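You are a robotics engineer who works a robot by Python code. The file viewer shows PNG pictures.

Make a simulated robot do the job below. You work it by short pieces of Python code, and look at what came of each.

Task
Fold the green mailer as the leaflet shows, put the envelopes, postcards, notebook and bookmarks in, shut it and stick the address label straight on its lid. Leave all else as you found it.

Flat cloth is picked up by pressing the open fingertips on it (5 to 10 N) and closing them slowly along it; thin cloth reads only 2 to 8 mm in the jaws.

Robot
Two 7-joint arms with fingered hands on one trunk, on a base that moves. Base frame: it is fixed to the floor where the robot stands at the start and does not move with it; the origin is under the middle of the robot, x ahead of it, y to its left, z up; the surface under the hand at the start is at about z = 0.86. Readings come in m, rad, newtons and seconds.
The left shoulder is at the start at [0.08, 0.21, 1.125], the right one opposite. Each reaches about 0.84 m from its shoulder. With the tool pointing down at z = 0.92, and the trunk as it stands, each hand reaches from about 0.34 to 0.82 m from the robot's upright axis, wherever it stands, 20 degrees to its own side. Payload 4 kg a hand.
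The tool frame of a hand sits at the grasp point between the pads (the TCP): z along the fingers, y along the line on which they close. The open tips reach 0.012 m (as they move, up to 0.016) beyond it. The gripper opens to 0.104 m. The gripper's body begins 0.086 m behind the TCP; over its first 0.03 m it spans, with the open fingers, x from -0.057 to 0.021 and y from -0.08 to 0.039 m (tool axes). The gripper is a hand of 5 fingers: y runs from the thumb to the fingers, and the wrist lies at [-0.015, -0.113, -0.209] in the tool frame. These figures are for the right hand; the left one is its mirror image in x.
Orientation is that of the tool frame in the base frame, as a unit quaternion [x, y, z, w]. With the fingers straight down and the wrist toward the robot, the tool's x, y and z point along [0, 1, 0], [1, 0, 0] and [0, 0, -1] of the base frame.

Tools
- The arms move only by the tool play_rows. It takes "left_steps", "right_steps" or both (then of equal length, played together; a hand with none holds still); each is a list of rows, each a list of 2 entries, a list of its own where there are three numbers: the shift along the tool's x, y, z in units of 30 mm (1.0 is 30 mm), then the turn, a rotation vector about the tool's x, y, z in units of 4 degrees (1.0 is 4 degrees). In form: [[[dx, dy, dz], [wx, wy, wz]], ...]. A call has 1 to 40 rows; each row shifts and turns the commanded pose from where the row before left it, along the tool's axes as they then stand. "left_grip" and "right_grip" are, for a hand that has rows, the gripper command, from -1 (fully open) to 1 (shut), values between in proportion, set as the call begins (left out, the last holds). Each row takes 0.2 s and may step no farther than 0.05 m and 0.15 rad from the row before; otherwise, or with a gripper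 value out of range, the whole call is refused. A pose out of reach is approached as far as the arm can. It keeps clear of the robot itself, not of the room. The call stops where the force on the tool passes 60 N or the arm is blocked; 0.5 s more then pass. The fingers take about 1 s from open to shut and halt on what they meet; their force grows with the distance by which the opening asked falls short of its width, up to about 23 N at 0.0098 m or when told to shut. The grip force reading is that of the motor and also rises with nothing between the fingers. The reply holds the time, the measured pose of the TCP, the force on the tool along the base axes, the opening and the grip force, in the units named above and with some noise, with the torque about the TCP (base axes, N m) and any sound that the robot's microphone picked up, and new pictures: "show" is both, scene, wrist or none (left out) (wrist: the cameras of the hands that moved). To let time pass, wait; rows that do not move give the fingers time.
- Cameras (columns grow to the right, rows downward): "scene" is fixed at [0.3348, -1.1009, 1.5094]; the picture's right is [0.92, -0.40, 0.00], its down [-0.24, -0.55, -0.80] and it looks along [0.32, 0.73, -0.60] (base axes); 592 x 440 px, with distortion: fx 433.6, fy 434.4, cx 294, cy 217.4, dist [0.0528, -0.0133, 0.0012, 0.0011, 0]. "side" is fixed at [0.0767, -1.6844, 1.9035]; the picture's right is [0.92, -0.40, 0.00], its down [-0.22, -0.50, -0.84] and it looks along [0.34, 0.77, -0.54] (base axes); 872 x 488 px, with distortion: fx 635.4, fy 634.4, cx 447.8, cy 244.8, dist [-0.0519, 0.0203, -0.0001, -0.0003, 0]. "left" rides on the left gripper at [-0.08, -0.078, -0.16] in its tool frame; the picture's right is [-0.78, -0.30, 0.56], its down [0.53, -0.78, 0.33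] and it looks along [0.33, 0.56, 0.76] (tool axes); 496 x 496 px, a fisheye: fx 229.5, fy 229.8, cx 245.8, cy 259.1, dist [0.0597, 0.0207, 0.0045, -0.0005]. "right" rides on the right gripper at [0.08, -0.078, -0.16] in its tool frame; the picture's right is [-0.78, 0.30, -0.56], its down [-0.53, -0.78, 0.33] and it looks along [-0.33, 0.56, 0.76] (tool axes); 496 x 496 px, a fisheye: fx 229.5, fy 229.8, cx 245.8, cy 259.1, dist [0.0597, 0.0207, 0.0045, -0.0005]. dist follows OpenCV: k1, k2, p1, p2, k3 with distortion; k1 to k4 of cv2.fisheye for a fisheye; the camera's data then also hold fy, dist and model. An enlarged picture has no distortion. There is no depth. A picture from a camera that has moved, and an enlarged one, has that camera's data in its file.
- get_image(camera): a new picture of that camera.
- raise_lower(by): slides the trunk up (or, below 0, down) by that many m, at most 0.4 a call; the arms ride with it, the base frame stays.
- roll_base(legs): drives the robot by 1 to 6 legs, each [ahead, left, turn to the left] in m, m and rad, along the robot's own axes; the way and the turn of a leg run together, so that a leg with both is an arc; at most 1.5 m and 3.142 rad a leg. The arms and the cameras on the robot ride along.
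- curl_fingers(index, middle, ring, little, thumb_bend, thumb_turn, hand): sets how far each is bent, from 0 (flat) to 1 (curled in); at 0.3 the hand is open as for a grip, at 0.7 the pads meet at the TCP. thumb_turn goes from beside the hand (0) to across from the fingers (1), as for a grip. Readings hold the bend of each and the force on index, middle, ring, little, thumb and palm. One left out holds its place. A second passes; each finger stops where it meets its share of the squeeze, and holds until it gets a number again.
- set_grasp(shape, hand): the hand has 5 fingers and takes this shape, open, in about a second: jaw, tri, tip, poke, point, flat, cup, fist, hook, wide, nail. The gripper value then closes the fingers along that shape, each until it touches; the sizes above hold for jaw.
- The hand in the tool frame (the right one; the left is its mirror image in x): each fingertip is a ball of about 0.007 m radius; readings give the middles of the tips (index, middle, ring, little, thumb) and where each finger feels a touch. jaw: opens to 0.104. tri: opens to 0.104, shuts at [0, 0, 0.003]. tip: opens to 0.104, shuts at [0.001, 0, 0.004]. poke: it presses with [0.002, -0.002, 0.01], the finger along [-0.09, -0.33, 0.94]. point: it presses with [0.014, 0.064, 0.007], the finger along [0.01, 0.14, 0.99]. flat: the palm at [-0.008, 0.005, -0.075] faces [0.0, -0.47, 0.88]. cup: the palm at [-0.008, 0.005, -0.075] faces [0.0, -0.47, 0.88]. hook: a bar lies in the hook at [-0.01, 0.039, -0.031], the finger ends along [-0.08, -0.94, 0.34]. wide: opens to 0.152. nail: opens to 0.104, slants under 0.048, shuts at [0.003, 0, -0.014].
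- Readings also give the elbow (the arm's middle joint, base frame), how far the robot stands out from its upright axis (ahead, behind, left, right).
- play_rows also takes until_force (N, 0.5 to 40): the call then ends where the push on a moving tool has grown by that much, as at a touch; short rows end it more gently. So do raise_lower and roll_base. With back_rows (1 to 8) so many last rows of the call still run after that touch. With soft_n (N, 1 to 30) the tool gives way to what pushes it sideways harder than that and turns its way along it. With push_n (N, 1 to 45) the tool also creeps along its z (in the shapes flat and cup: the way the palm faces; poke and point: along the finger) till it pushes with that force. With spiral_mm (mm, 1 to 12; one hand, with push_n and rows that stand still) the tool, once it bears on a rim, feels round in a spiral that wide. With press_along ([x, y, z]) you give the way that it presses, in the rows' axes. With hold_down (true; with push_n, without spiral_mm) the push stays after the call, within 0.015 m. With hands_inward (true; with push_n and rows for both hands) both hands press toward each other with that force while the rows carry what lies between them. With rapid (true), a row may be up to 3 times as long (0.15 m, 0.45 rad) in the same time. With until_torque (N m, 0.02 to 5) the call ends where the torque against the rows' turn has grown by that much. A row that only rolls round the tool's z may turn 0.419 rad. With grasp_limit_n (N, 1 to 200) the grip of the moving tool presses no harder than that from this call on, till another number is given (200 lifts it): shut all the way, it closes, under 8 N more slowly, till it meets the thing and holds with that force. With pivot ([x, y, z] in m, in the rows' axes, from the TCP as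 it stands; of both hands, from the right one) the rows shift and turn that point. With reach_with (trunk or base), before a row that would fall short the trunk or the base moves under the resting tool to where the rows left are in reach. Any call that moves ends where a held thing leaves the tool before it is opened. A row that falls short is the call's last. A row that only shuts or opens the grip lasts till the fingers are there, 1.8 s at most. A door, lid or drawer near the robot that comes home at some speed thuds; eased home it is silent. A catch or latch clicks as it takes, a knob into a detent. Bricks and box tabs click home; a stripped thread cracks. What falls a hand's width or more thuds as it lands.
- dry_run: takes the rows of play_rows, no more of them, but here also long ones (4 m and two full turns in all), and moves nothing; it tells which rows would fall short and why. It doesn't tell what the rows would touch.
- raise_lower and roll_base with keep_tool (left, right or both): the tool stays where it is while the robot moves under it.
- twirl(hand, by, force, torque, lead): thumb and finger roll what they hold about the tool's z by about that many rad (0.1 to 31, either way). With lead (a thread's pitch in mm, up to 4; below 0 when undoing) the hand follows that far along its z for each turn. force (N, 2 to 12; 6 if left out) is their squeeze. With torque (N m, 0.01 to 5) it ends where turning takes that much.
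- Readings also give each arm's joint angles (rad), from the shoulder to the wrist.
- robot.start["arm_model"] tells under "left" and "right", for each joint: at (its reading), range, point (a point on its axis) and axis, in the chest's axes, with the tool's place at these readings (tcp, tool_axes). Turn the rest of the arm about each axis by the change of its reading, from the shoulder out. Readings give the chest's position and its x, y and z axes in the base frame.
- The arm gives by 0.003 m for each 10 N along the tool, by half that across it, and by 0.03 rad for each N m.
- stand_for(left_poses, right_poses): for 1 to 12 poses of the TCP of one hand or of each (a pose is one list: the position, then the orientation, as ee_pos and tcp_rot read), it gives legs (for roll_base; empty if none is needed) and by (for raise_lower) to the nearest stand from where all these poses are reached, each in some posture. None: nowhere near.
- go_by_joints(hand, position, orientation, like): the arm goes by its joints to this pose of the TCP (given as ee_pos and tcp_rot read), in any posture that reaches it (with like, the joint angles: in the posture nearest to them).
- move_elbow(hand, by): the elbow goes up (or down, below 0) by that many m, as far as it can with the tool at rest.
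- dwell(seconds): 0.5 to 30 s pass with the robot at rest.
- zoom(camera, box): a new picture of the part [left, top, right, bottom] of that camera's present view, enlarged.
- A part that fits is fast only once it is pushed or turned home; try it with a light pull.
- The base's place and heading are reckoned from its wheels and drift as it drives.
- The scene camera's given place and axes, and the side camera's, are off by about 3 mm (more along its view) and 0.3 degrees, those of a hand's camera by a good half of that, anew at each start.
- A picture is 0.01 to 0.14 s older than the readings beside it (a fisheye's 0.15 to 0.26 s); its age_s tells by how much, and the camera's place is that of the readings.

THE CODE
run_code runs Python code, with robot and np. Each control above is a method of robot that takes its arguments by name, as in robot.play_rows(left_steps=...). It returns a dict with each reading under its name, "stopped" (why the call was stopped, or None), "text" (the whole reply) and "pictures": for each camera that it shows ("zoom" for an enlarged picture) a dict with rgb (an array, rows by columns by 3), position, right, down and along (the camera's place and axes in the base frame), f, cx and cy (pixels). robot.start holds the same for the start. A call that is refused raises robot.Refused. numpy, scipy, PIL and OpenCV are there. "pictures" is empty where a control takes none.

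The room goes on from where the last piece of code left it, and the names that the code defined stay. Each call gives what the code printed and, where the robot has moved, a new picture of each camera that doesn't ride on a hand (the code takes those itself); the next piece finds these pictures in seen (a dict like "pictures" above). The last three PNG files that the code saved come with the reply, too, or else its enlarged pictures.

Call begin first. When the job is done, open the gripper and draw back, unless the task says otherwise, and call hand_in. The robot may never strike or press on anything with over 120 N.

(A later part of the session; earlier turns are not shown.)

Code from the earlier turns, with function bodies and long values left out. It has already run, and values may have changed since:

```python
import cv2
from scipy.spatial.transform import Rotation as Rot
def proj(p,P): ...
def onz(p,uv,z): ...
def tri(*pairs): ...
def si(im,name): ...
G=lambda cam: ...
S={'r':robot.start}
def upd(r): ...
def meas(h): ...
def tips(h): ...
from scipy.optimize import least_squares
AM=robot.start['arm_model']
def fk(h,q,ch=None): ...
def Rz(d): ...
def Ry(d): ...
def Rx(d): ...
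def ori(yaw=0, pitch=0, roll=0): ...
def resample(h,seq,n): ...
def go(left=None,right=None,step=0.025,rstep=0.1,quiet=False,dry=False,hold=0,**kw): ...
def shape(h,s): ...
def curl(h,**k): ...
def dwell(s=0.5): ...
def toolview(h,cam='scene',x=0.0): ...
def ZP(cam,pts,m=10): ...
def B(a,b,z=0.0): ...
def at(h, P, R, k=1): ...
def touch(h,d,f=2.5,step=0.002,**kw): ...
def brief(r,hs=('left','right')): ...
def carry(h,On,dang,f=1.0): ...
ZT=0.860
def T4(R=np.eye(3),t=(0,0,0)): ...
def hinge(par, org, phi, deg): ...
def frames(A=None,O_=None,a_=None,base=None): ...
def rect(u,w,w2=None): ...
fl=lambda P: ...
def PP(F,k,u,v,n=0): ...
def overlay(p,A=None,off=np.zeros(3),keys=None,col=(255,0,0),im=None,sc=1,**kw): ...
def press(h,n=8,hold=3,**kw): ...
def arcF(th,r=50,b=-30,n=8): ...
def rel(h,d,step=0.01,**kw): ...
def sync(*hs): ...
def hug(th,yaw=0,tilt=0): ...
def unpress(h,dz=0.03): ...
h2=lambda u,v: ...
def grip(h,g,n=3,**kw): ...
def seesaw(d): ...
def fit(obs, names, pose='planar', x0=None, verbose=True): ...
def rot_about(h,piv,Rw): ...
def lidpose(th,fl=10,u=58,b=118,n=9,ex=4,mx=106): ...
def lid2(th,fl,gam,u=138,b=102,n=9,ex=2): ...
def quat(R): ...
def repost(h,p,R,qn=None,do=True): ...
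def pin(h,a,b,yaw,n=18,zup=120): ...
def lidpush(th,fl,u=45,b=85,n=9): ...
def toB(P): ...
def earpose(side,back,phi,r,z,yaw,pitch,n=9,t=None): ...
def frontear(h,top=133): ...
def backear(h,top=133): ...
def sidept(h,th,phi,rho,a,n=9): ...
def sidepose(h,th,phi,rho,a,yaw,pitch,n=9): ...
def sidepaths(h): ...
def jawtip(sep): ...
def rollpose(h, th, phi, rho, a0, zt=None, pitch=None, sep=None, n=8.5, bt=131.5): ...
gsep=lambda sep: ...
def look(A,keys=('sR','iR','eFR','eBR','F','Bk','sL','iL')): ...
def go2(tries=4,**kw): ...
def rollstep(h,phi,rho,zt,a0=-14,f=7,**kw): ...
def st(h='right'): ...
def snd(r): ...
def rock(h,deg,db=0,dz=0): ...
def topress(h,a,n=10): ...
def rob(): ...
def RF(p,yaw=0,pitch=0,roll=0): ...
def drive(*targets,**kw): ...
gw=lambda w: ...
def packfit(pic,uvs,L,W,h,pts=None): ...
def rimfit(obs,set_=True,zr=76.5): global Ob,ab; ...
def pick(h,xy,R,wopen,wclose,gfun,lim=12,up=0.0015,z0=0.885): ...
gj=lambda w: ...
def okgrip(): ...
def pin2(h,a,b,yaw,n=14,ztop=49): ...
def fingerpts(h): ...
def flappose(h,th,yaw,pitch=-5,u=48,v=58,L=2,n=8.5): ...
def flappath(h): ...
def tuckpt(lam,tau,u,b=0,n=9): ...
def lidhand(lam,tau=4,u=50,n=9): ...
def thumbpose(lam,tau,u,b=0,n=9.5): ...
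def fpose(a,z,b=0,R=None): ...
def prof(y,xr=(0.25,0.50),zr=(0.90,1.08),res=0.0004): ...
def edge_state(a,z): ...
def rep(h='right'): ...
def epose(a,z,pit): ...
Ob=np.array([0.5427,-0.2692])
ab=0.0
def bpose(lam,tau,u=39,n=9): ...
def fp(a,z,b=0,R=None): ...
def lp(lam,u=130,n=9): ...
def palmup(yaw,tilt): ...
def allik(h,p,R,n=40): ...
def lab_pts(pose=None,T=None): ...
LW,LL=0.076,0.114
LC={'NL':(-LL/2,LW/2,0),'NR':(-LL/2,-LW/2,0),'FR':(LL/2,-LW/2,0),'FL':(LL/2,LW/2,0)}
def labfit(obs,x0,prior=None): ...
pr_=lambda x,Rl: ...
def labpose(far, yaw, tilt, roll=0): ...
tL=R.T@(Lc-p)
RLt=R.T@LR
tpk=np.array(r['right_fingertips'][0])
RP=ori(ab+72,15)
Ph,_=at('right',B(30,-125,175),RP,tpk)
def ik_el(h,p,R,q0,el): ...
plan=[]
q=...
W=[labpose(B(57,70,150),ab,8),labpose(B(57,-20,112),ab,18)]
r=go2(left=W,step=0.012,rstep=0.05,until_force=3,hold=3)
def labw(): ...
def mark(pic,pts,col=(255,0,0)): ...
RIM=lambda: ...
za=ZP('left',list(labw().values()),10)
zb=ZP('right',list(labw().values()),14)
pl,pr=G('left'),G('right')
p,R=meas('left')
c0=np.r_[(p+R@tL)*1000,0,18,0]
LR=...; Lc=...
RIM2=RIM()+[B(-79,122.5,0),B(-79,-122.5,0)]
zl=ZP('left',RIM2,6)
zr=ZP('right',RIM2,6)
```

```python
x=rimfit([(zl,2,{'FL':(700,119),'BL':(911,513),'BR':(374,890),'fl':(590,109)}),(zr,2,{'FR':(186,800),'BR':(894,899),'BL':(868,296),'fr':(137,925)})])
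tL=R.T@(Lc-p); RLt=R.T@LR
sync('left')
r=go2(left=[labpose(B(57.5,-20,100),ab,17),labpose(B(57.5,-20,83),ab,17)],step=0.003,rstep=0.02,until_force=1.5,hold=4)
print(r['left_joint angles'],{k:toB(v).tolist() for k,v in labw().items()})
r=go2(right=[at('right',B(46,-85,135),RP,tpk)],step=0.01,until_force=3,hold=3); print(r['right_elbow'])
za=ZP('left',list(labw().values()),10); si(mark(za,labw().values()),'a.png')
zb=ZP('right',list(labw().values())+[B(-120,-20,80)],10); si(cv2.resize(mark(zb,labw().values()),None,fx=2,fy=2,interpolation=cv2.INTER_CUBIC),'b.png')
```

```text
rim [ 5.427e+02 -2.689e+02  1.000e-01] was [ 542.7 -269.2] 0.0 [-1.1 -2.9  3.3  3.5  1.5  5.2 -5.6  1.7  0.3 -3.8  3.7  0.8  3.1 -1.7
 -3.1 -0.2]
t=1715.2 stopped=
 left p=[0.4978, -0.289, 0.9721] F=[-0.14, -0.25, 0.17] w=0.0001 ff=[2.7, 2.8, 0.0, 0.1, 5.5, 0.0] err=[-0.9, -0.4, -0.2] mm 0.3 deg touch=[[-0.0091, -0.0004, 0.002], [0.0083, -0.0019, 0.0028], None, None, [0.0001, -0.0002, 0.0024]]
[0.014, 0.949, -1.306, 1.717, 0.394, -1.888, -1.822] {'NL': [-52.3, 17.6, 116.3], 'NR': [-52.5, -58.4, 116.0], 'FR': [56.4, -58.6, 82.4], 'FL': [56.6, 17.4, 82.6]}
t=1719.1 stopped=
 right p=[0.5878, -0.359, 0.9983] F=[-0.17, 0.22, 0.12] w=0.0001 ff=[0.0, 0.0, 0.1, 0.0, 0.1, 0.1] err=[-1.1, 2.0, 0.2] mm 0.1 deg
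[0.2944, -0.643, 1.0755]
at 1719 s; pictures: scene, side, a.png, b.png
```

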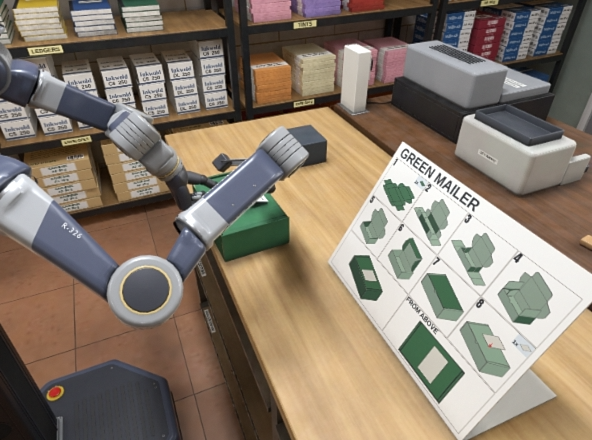

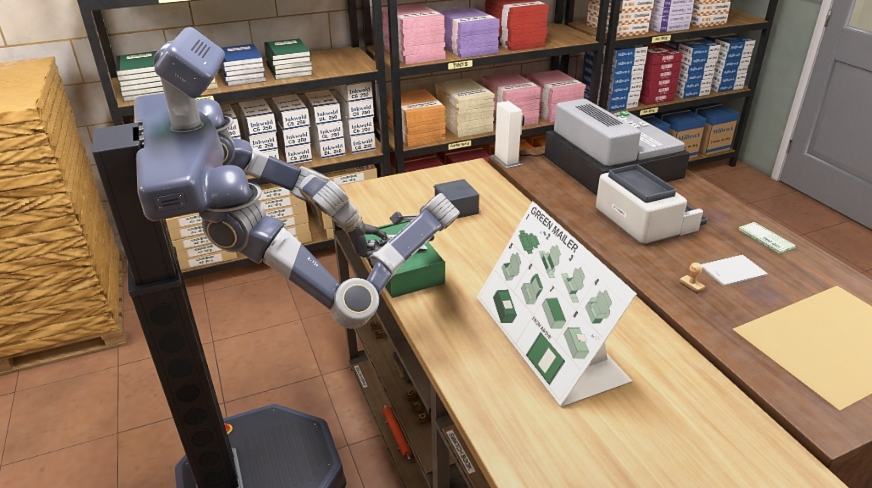

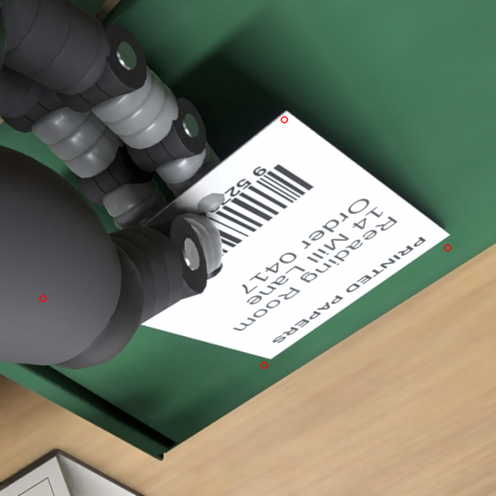

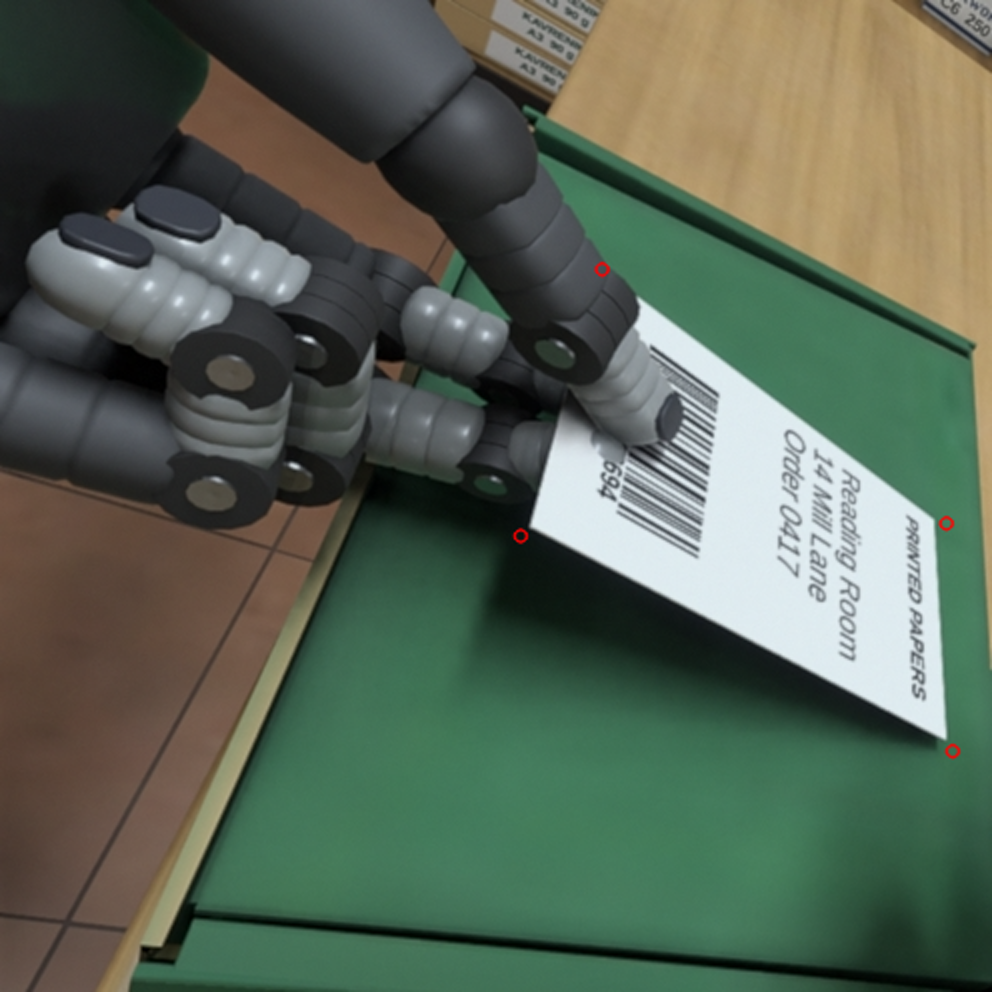

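```python
p,R=meas('left'); c0=np.r_[(p+R@tL)*1000,0,17,0]
hv=lambda u,v:((u+0.5)/2-0.5,(v+0.5)/2-0.5)
Lc,LR=labfit([(za,{'NL':(287,110),'FL':(450,235),'FR':(271,358)},1),(zb,{'NR':hv(531,527),'FL':hv(934,521),'FR':hv(946,739)},1)],c0)
print('centre',toB(Lc),'FL',toB(Lc+LR@LC['FL']),'FR',toB(Lc+LR@LC['FR']))
print('tri FL',toB(tri((za,(450,235)),(zb,hv(934,521)))[0]),'FR',toB(tri((za,(271,358)),(zb,hv(946,739)))[0]))
for nm,pic,uvs in (('za back',za,[(176,446),(495,233)]),('zb back',zb,[hv(972,360),hv(991,680)]),('zb lid right edge',zb,[hv(196,913),hv(985,983)])):
    Q=[toB(onz(pic,uv,ZT+0.0765)) for uv in uvs]; d=Q[1]-Q[0]; print(nm,Q,np.degrees(np.arctan2(d[1],d[0])).round(2))
for z in (78,82):
  for nm,pic,uvs in (('za far',za,[(271,358),(450,235)]),('zb far',zb,[hv(934,521),hv(946,739)])):
    Q=[toB(onz(pic,uv,ZT+z/1000)) for uv in uvs]; d=Q[1]-Q[0]; print(z,nm,Q,np.degrees(np.arctan2(d[1],d[0])).round(2))
print(S['r']['left_fingertips'])
```

```text
label [ 5.445e+02 -2.868e+02  9.584e+02  8.000e-01  1.830e+01 -1.200e+00] res mm [ 0.   0.1 -0.3 -0.7 -0.3 -0.2 -0.3 -0.2  0.6 -0.6  0.9  0.7]
centre [  1.8 -17.8  98.4] FL [55.1 20.9 79.8] FR [ 56.7 -55.1  81.3]
tri FL [55.2 20.5 79.8] FR [ 55.7 -54.7  82. ]
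za back [array([  76.3, -114.6,   76.5]), array([71.9, 31.6, 76.5])] 91.72
zb back [array([ 74.3, 109.3,  76.5]), array([ 74.3, -28.7,  76.5])] -90.0
zb lid right edge [array([ -75.2, -114.2,   76.5]), array([  67.6, -112.7,   76.5])] 0.6
78 za far [array([ 61.4, -57.1,  78. ]), array([58.4, 20.4, 78. ])] 92.22
78 zb far [array([55.5, 21.6, 78. ]), array([ 57.8, -52.5,  78. ])] -88.22
82 za far [array([ 56.3, -54.7,  82. ]), array([53.4, 21. , 82. ])] 92.19
82 zb far [array([53. , 17.5, 82. ]), array([ 55.2, -55. ,  82. ])] -88.26
[[-0.009, 0.0057, 0.0026], [0.0094, 0.0042, 0.0041], [0.0245, -0.0036, -0.0662], [0.0371, -0.0062, -0.0708], [-0.001, -0.0059, 0.0031]]
at 1719 s; pictures: none, as the robot has not moved
```

```python
tL=R.T@(Lc-p); RLt=R.T@LR; sync('left')
r=go2(left=[labpose(B(57,-20,81),ab+0.1,17.5)],step=0.001,rstep=0.01,until_force=1.5,hold=3,quiet=True)
r=go2(left=[labpose(B(57,-20,75),ab+0.1,17)],step=0.001,rstep=0.01,until_force=1.5,hold=3); print(snd(r))
print({k:toB(v).tolist() for k,v in labw().items()})
za=ZP('left',list(labw().values()),10); si(mark(za,labw().values()),'a.png')
zb=ZP('right',list(labw().values())+[B(-120,-20,80)],10); si(cv2.resize(mark(zb,labw().values()),None,fx=2,fy=2,interpolation=cv2.INTER_CUBIC),'b.png')
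go(right=[at('right',B(47,-20,115),RP,tpk),at('right',B(47,-20,85),RP,tpk)],dry=True)
```

```text
t=1722.8 stopped=
 left p=[0.5, -0.2896, 0.9638] F=[0.12, 0.2, -0.08] w=0.0001 ff=[2.2, 3.3, 0.0, 0.1, 5.6, 0.1] err=[1.7, 1.0, -0.5] mm 0.1 deg touch=[[-0.01, 0.0015, 0.0037], [0.008, -0.0004, 0.0033], None, None, [-0.0003, -0.0002, 0.0037]]
[]
{'NL': [-50.4, 18.8, 107.8], 'NR': [-50.2, -57.2, 107.9], 'FR': [58.8, -57.0, 74.6], 'FL': [58.7, 19.0, 74.5]}
every row is in reach
right fingertips at the last pose, as now bent (base frame): [[0.589, -0.292, 0.945], [0.593, -0.312, 0.992], [0.607, -0.323, 0.999], [0.617, -0.328, 1.006], [0.58, -0.305, 0.987]]
at 1723 s; pictures: scene, side, a.png, b.png
```

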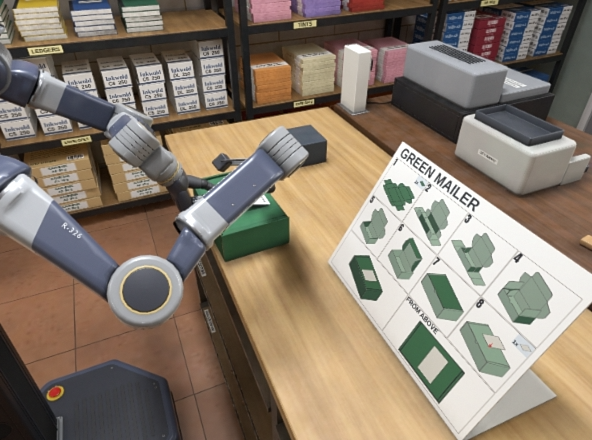

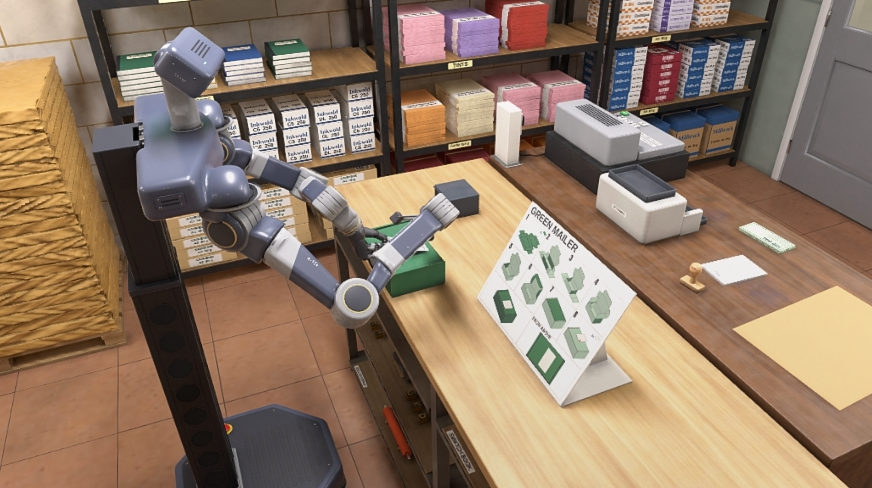

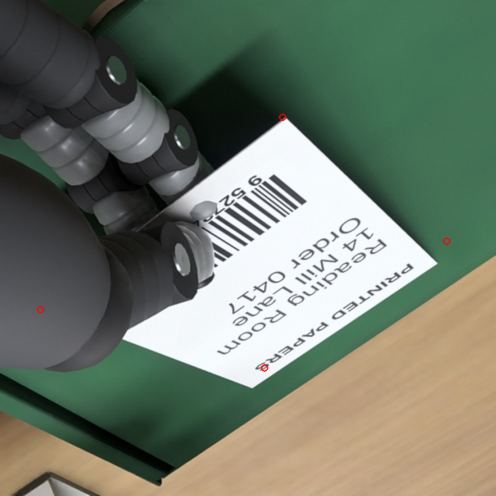

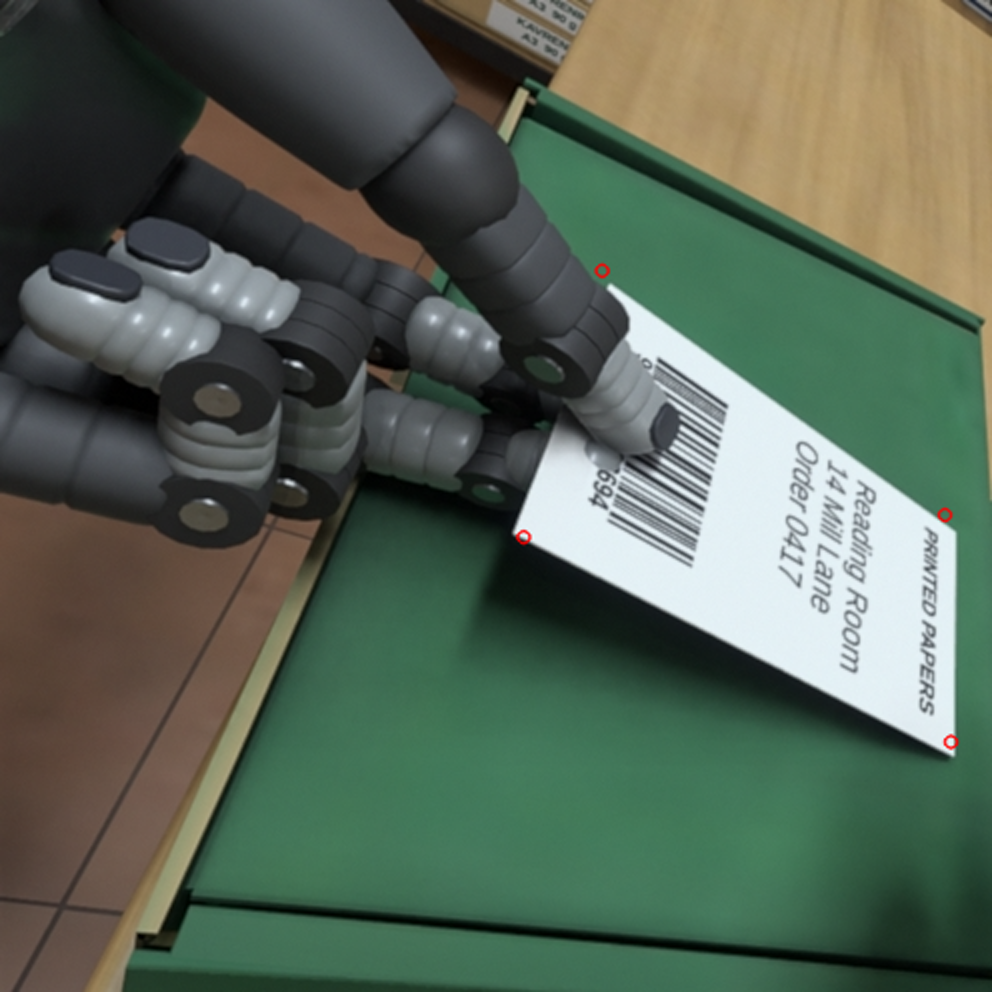

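```python
p,R=meas('left'); c0=np.r_[(p+R@tL)*1000,0,17,0]
Lc,LR=labfit([(za,{'NL':(285,117),'FL':(437,264),'FR':(252,388)},1),(zb,{'NR':hv(513,532),'FL':hv(956,531),'FR':hv(954,755),'NL':hv(612,284)},1)],c0)
print('centre',toB(Lc),'FL',toB(Lc+LR@LC['FL']),'FR',toB(Lc+LR@LC['FR']))
for nm,pic,uvs,z in (('za back',za,[(176,469),(495,256)],77.5),('za far',za,[(252,388),(437,264)],77.5),('zb back',zb,[hv(982,335),hv(991,490)],77.5),('zb far',zb,[hv(956,531),hv(954,755)],77.5),('zb lid right edge',zb,[hv(191,899),hv(985,978)],76)):
    Q=[toB(onz(pic,uv,ZT+z/1000)) for uv in uvs]; d=Q[1]-Q[0]; print(nm,Q,np.degrees(np.arctan2(d[1],d[0])).round(2))
print(S['r']['left_fingertips'])
# subpixel edge fit
def edgefit(pic,P0,P1,z,w=4,n=25,chan=0):
    g=pic['rgb'][...,chan].astype(np.float32); a=proj(pic,P0); b=proj(pic,P1); t=(b-a)/np.linalg.norm(b-a); nn=np.array([-t[1],t[0]])
    out=[]
    for s in np.linspace(0,1,n):
        c=a+(b-a)*s; ks=np.arange(-w,w+0.01,0.25); uv=(c+ks[:,None]*nn).astype(np.float32)
        if uv.min()<0 or uv[:,0].max()>g.shape[1]-1 or uv[:,1].max()>g.shape[0]-1: continue
        v=cv2.remap(g,uv[None,:,0],uv[None,:,1],cv2.INTER_LINEAR)[0]; d=np.abs(np.gradient(v)); d=np.maximum(d-0.4*d.max(),0)
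        out.append(toB_(onz(pic,c+nn*(d@ks)/d.sum(),z)))
    return np.array(out)
toB_=lambda P:((np.array(P)-np.r_[Ob,ZT])@Rz(ab))*1000
def lineang(Q):
    c=Q[:,:2].mean(0); u,s,vt=np.linalg.svd(Q[:,:2]-c); d=vt[0]; return c.round(1),round((np.degrees(np.arctan2(d[1],d[0]))+45)%90-45,2),round(s[1]/np.sqrt(len(Q)),2)
zf=ZT+0.0775
for pic,nm in ((za,'L'),(zb,'R')):
    A_,B_=Lc+LR@[LL/2,0.032,0],Lc+LR@[LL/2,-0.032,0]
    print(nm,'far',lineang(edgefit(pic,A_,B_,zf)))
zl=ZP('left',[B(77,110,77),B(77,-110,77),B(40,0,77)],6); zr=ZP('right',[B(77,110,77),B(77,-110,77),B(0,0,77)],6)
for pic,nm in ((zl,'L'),(zr,'R')): print(nm,'back',lineang(edgefit(pic,B(76,100,77),B(76,-95,77),zf,w=6)))
```

```text
label [ 547.7 -291.3  952.3   -3.4   14.8   -1.8] res mm [ 0.2 -0.1  0.  -0.6 -0.2 -0.2 -0.1  0.   0.7  0.2  0.9  0.7 -0.6 -0.7]
centre [  5.  -22.4  92.3] FL [62.  12.2 76.6] FR [ 58.  -63.7  78.9]
za back [array([  73.9, -111.9,   77.5]), array([74.9, 27.1, 77.5])] 89.59
za far [array([ 60.3, -64.7,  77.5]), array([61.6, 11.9, 77.5])] 89.03
zb back [array([ 74.3, 108.1,  77.5]), array([74.2, 33.6, 77.5])] -90.08
zb far [array([60.6, 11.3, 77.5]), array([ 57.9, -62.3,  77.5])] -92.1
zb lid right edge [array([ -75.2, -114.5,   76. ]), array([  65.6, -115.1,   76. ])] -0.24
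[[-0.0083, 0.007, 0.0048], [0.0094, 0.0042, 0.0041], [0.0245, -0.0036, -0.0662], [0.0371, -0.0062, -0.0708], [0.0001, -0.006, 0.0027]]
L far (array([ 60.7, -25.5]), np.float64(-0.83), np.float64(0.03))
R far (array([ 59.1, -27.4]), np.float64(-2.07), np.float64(0.05))
L back (array([74.4,  8.6]), np.float64(-0.16), np.float64(0.05))
R back (array([ 74. , -10.7]), np.float64(0.09), np.float64(0.34))
at 1723 s; pictures: 1209_zoom.png, 1211_zoom.png
```

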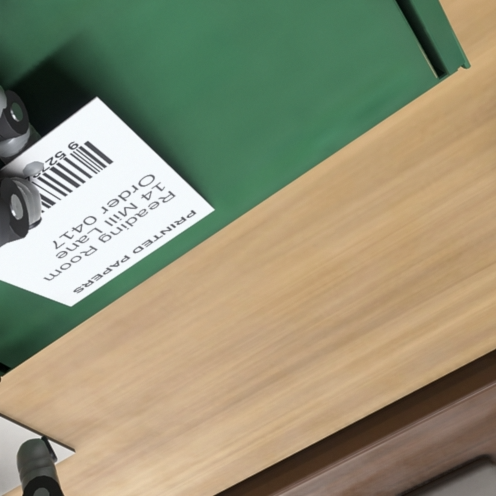

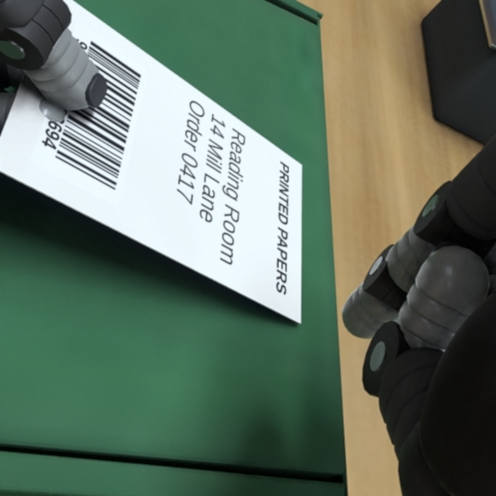

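```python
def labtrack(Lc,LR,pics=None,w=22,show=False,edges=None):
    pts=[Lc+LR@np.array(v) for v in LC.values()]
    if pics is None: pics=[ZP('left',pts,12),ZP('right',pts,12)]
    edges=edges or [[('FL','FR',.08,.92),('NL','FL',.1,.92),('NR','FR',.55,.92),('NL','NR',.04,.22)],[('FL','FR',.08,.92),('NL','FL',.35,.92),('NR','FR',.06,.92),('NL','NR',.75,.95)]]
    x=np.r_[Lc*1000,Rot.from_matrix(LR).as_euler('ZYX',degrees=True)]
    for it,ww in enumerate((w,6)):
        Rl=Rot.from_euler('ZYX',x[3:],degrees=True).as_matrix(); obs=[]
        for pic,E in zip(pics,edges):
            g=cv2.GaussianBlur(pic['rgb'][...,2].astype(np.float32),(0,0),0.7); cen=proj(pic,x[:3]/1000)
            for k0,k1,s0,s1 in E:
                a=proj(pic,x[:3]/1000+Rl@LC[k0]); b=proj(pic,x[:3]/1000+Rl@LC[k1]); t=(b-a)/np.linalg.norm(b-a); nn=np.array([-t[1],t[0]])
                if nn@(a-cen)<0: nn=-nn
                for s in np.linspace(s0,s1,max(4,int(16*(s1-s0)))):
                    c=a+(b-a)*s; ks=np.arange(-ww,ww+.01,.25); uv=(c+ks[:,None]*nn).astype(np.float32)
                    if uv.min()<0 or uv.max()>g.shape[0]-1: continue
                    v=cv2.remap(g,uv[None,:,0],uv[None,:,1],cv2.INTER_LINEAR)[0]
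                    hi=np.where(v>(np.max(v)+np.median(v[-8:]))/2)[0]
                    if v.max()-np.median(v[-8:])<60 or not len(hi) or hi[-1]>=len(v)-3: continue
                    obs.append((pic,k0,k1,c+nn*(ks[hi[-1]]+.125)))
        def f(x):
            Rl=Rot.from_euler('ZYX',x[3:],degrees=True).as_matrix(); e=[]; C={}
            for pic,k0,k1,uv in obs:
                if id(pic) not in C: C[id(pic)]={k:proj(pic,x[:3]/1000+Rl@np.array(v)) for k,v in LC.items()}
                a,b=C[id(pic)][k0],C[id(pic)][k1]; t=(b-a)/np.linalg.norm(b-a); e.append(t[0]*(uv-a)[1]-t[1]*(uv-a)[0])
            return np.array(e)
        s=least_squares(f,x,loss='soft_l1'); x=s.x
    Lc=x[:3]/1000; LR=Rot.from_euler('ZYX',x[3:],degrees=True).as_matrix()
    print('label c',toB(Lc),'ypr',(x[3:]-[ab,0,0]).round(1),'FL',toB(Lc+LR@LC['FL']),'FR',toB(Lc+LR@LC['FR']),'n',len(obs),'rms',np.sqrt(np.mean(s.fun**2)).round(2))
    if show:
        for pic,nm in zip(pics,'ab'): si(mark(pic,[Lc+LR@np.array(v) for v in LC.values()]),nm+'.png')
    return Lc,LR
def retrack(show=False):
    global Lc,LR,tL,RLt
    p,R=meas('left'); Lc,LR=labtrack(p+R@tL,R@RLt,show=show); tL=R.T@(Lc-p); RLt=R.T@LR
p,R=meas('left'); tL=R.T@(Lc-p); RLt=R.T@LR
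retrack()
r=dwell(1); retrack()
sync('left'); r=rel('left',[0,0,0.007],step=0.001,until_force=1.0,hold=3); brief(r,['left']); retrack()
r=dwell(1); retrack(True)
```

```text
label c [  5.  -22.6  92.2] ypr [-3.5 14.8 -1.9] FL [62.  12.  76.3] FR [ 58.  -63.9  78.8] n 74 rms 1.0
label c [  5.  -22.6  92.2] ypr [-3.5 14.9 -1.9] FL [62.  12.  76.3] FR [ 58.  -63.9  78.8] n 74 rms 1.03
t=1726.2 stopped=
 left p=[0.4989, -0.2895, 0.9715] F=[0.0, 0.2, -0.03] w=0.0001 ff=[2.3, 2.9, 0.1, 0.0, 5.2, 0.0] err=[-1.1, 0.1, 0.6] mm 0.2 deg touch=[[-0.0089, 0.0009, 0.0032], [0.0096, -0.0006, 0.0031], None, None, [-0.0001, -0.0016, 0.0027]]
label c [  3.8 -20.   98.9] ypr [ 0.2 15.5  1.3] FL [58.8 18.2 84.6] FR [ 58.6 -57.8  82.9] n 74 rms 0.97
label c [  3.7 -20.   99. ] ypr [ 0.2 15.5  1.3] FL [58.8 18.2 84.6] FR [ 58.6 -57.8  82.9] n 74 rms 1.11
at 1727 s; pictures: scene, side, a.png, b.png
```

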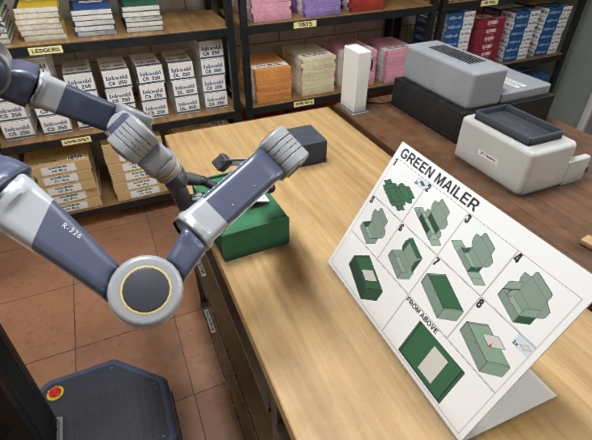

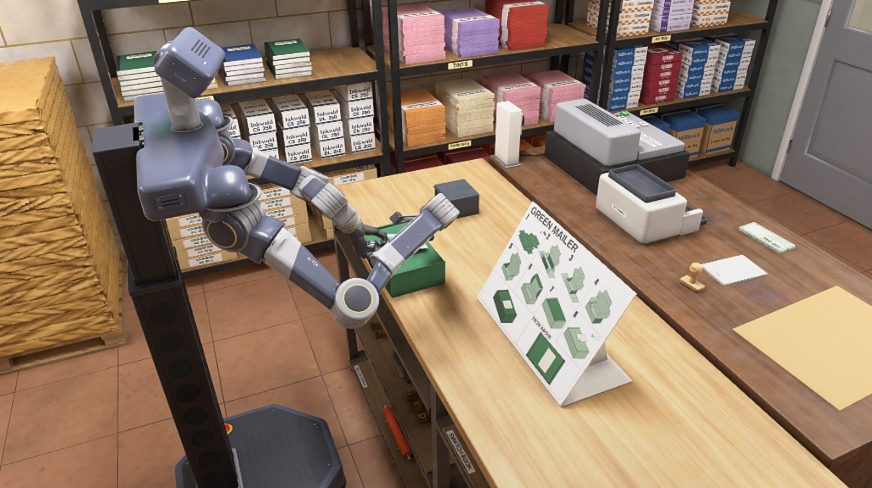

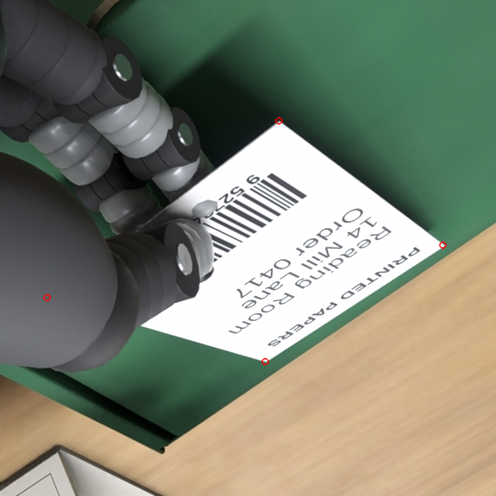

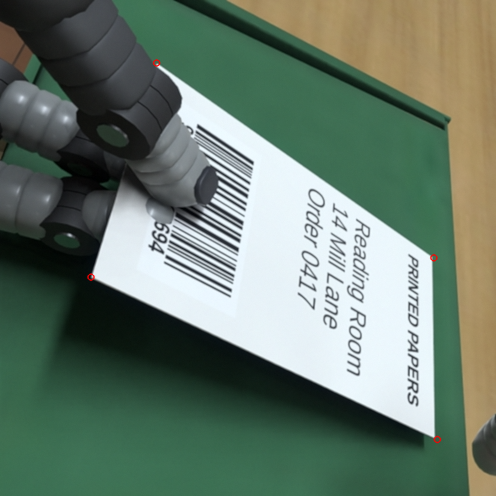

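```python
sync('right')
r=go2(right=[at('right',B(50,-20,118),RP,tpk),at('right',B(50,-20,102),RP,tpk)],step=0.006,until_force=2,hold=3,quiet=True)
print(toB(tips('right')[0]))
EDG=[[('FL','FR',.05,.25),('NL','FL',.1,.92),('NR','FR',.55,.8),('NL','NR',.04,.22)],[('NL','FL',.35,.92),('NR','FR',.06,.8),('NL','NR',.75,.95),('FL','FR',.05,.2)]]
Lc,LR=labtrack(Lc,LR,edges=EDG,show=True,w=14)
```

```text
[ 51.5 -24.6 102.1]
label c [  3.8 -20.7  98.7] ypr [-1.4 16.3 -2.1] FL [59.  16.  81.4] FR [ 58.  -59.9  84.1] n 53 rms 0.69
at 1731 s; pictures: scene, side, a.png, b.png
```

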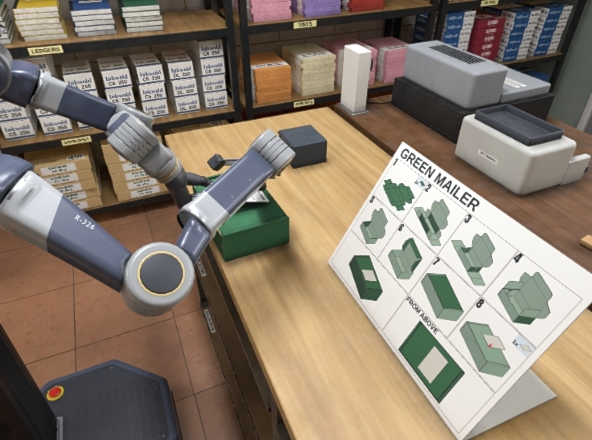

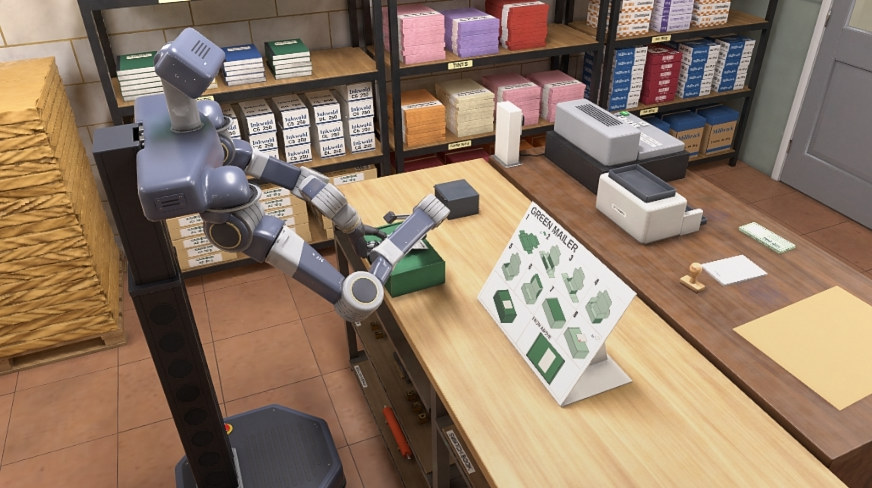

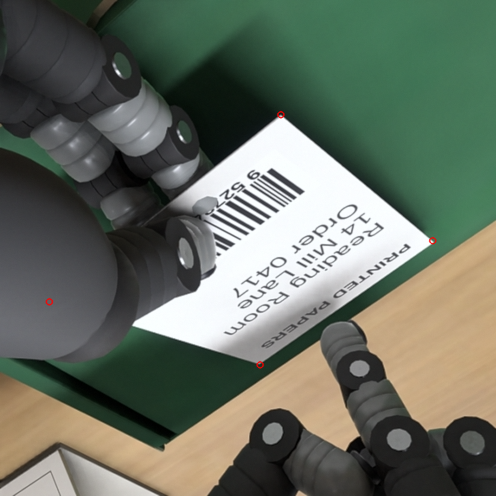

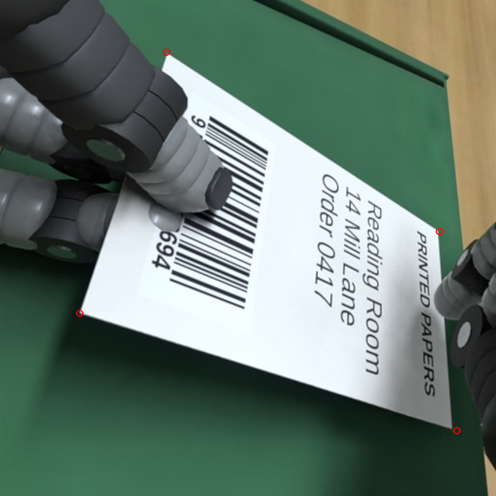

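```python
tpk=np.array(S['r']['right_fingertips'][0]); print(tpk); sync('right')
r=go2(right=[at('right',B(48,-20.5,100),RP,tpk)],step=0.002,hold=2,quiet=True); print(toB(tips('right')[0]))
sync('right'); r=touch('right',[0,0,-0.019],f=1.2,step=0.001); brief(r); print(toB(tips('right')[0]),snd(r))
r=dwell(0.6); brief(r)
Lc,LR=labtrack(Lc+[0,0,-0.003],LR@Ry(2.5),edges=EDG,show=True,w=16)
```

```text
[0.0017 0.0016 0.0027]
[ 47.3 -21.4 100. ]
t=1736.0 stopped=stopped in row 16 (right hand): the force on the tool changed by as much as
 right p=[0.5911, -0.2919, 0.9491] F=[-0.7, -0.2, 0.5] w=0.0001 ff=[0.4, 0.0, 0.1, 0.0, 0.1, 0.1] touch=[[0.0047, 0.0031, 0.0109], None, None, None, None]
 stopped in row 16 (right hand): the force on the tool changed by as much as was asked; the commanded pose now lies on the row's line, as far along as the tool got
t=1736.0 stopped=stopped in row 16 (right hand): the force on the tool changed by as much as
 left p=[0.4989, -0.2893, 0.9714] F=[-0.3, -0.8, -0.4] w=0.0001 ff=[1.9, 3.8, 0.0, 0.1, 5.6, 0.0] err=[-1.1, 0.3, 0.5] mm 0.0 deg touch=[[-0.0094, 0.0007, 0.0041], [0.0079, -0.001, 0.0041], None, None, [0.0003, -0.0011, 0.0022]]
 right p=[0.5911, -0.2919, 0.9491] F=[-0.7, -0.2, 0.5] w=0.0001 ff=[0.4, 0.0, 0.1, 0.0, 0.1, 0.1] touch=[[0.0047, 0.0031, 0.0109], None, None, None, None]
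 stopped in row 16 (right hand): the force on the tool changed by as much as was asked; the commanded pose now lies on the row's line, as far along as the tool got
[ 47.5 -20.3  86.9] []
t=1736.6 stopped=
 left p=[0.4989, -0.2893, 0.9714] F=[0.08, -0.16, -0.31] w=0.0001 ff=[2.0, 3.8, 0.1, 0.0, 5.8, 0.0] err=[-1.1, 0.3, 0.5] mm 0.0 deg touch=[[-0.0098, 0.0011, 0.0031], [0.0078, -0.0013, 0.0043], None, None, [0.0016, -0.0011, 0.0025]]
 right p=[0.5912, -0.2919, 0.9491] F=[-0.22, -0.15, 0.91] w=0.0001 ff=[0.7, 0.0, 0.1, 0.0, 0.0, 0.0] touch=[[0.0053, 0.0046, 0.0107], None, None, None, None]
label c [  2.5 -20.9  96.2] ypr [-1.6 19.9 -0.8] FL [57.  15.6 76.3] FR [ 55.2 -60.3  77.2] n 53 rms 0.95
at 1737 s; pictures: scene, side, a.png, b.png
```

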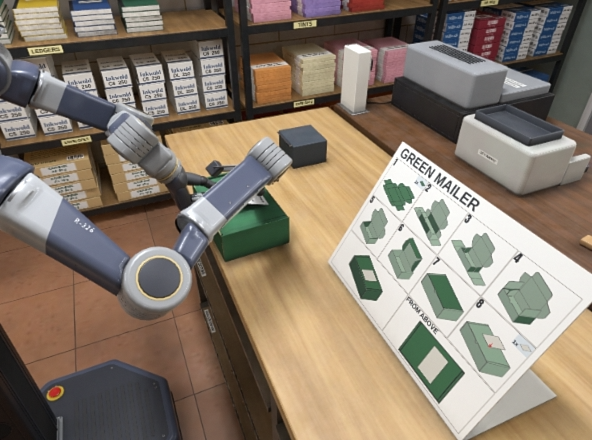

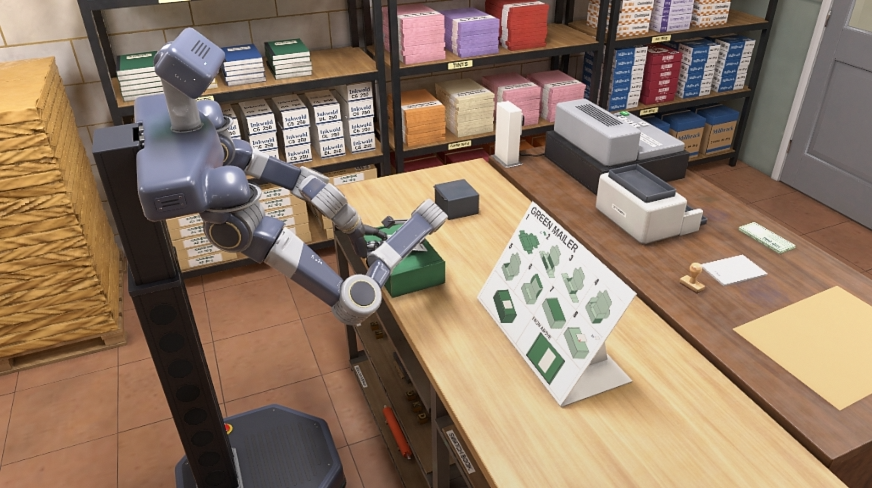

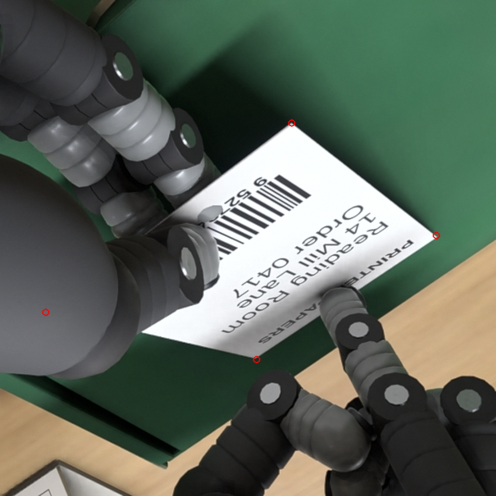

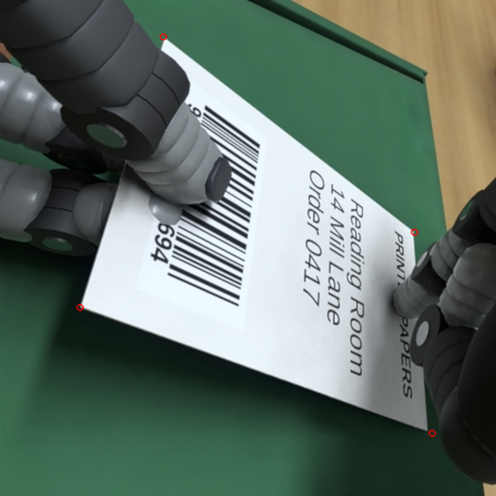

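```python
sync('left'); r=rel('left',[0,-0.0022,0],step=0.0006,hold=3); brief(r)
Lc,LR=labtrack(Lc,LR,edges=EDG,show=True,w=14)
```

```text
t=1738.1 stopped=
 left p=[0.4985, -0.2915, 0.9729] F=[0.05, 0.29, 0.21] w=0.0001 ff=[2.5, 3.7, 0.0, 0.0, 5.9, 0.0] err=[-0.4, 0.0, 1.5] mm 0.2 deg touch=[[-0.0091, 0.0013, 0.004], [0.008, -0.0008, 0.004], None, None, [0.0007, -0.001, 0.0032]]
 right p=[0.5906, -0.2917, 0.9493] F=[-0.09, -0.16, 0.47] w=0.0001 ff=[0.6, 0.0, 0.0, 0.0, 0.0, 0.0] touch=[[0.0047, 0.0028, 0.0102], None, None, None, None]
label c [  1.8 -22.5  97.8] ypr [ 0.2 20.3 -1.8] FL [54.7 15.7 76.9] FR [ 55.8 -60.3  79.2] n 53 rms 1.86
at 1738 s; pictures: scene, side, a.png, b.png
```

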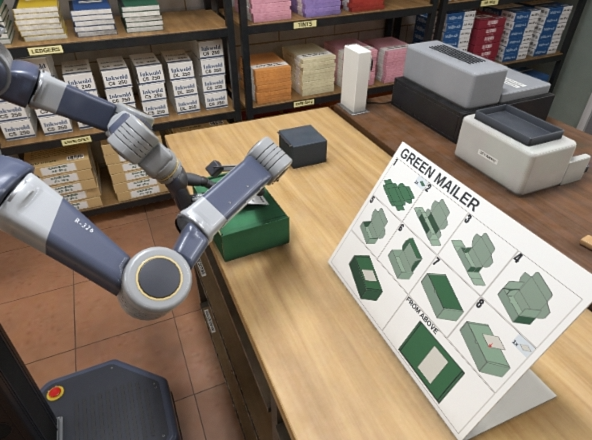

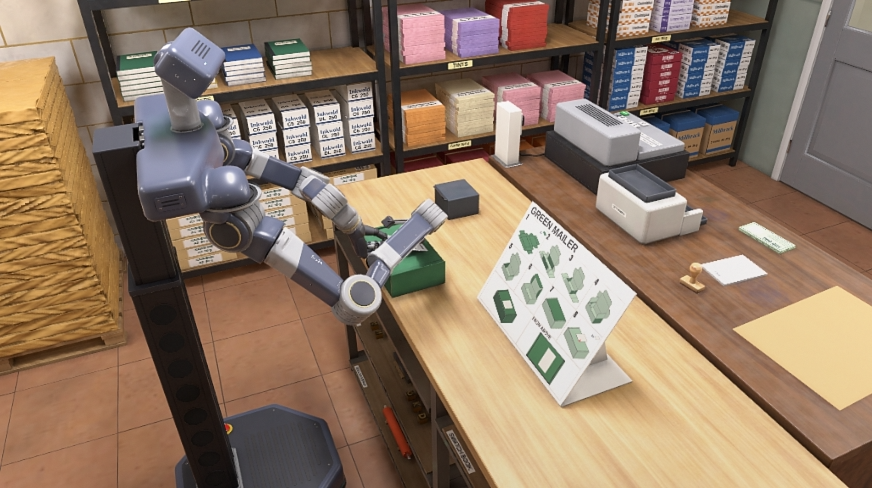

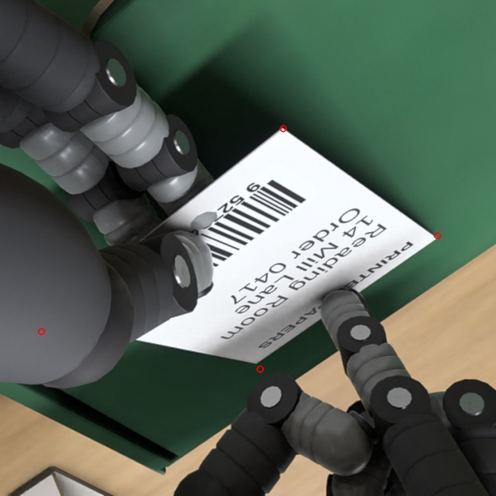

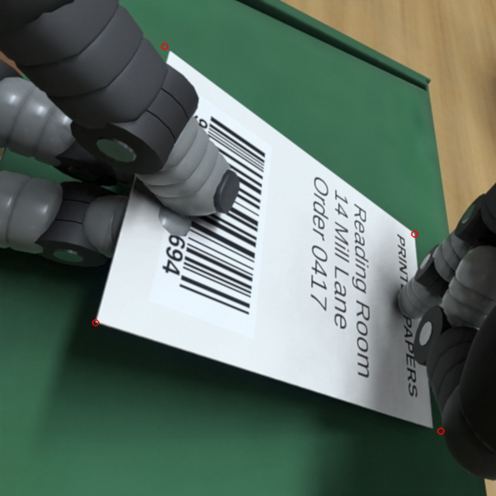

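```python
pts=[Lc+LR@np.array(v) for v in LC.values()]
za,zb=ZP('left',pts,12),ZP('right',pts,12)
r=press('right',2.5,hold=5,hold_down=True,press_along=(RP.T@[0,0,-1]).tolist()); print(snd(r),toB(tips('right')[0]))
r=dwell(0.6); brief(r)
za,zb=ZP('left',pts,12),ZP('right',pts,12)
up2=lambda im: cv2.resize(im,None,fx=2,fy=2,interpolation=cv2.INTER_CUBIC)
si(up2(za['rgb']),'a.png'); si(up2(zb['rgb']),'b.png')
```

```text
t=1739.3 stopped=
 right p=[0.591, -0.2917, 0.9491] F=[0.0, 0.21, 2.35] w=0.0001 ff=[2.8, 0.0, 0.0, 0.0, 0.0, 0.0] touch=[[0.0051, 0.0035, 0.0098], None, None, None, None]
 right_still pressing with: 2.5
[] [ 46.3 -21.   86.3]
t=1739.9 stopped=
 left p=[0.4984, -0.2915, 0.9728] F=[0.42, -0.05, -0.37] w=0.0001 ff=[2.2, 3.6, 0.1, 0.1, 5.4, 0.0] err=[-0.5, 0.0, 1.4] mm 0.2 deg touch=[[-0.0093, 0.0011, 0.0042], [0.0081, -0.0011, 0.0034], None, None, [0.0016, -0.0012, 0.003]]
 right p=[0.591, -0.2917, 0.9491] F=[0.4, 0.25, 3.05] w=0.0001 ff=[2.7, 0.1, 0.1, 0.1, 0.0, 0.0] touch=[[0.0054, 0.0036, 0.0108], None, None, None, None]
 right_still pressing with: 2.5
at 1740 s; pictures: scene, side, a.png, b.png
```

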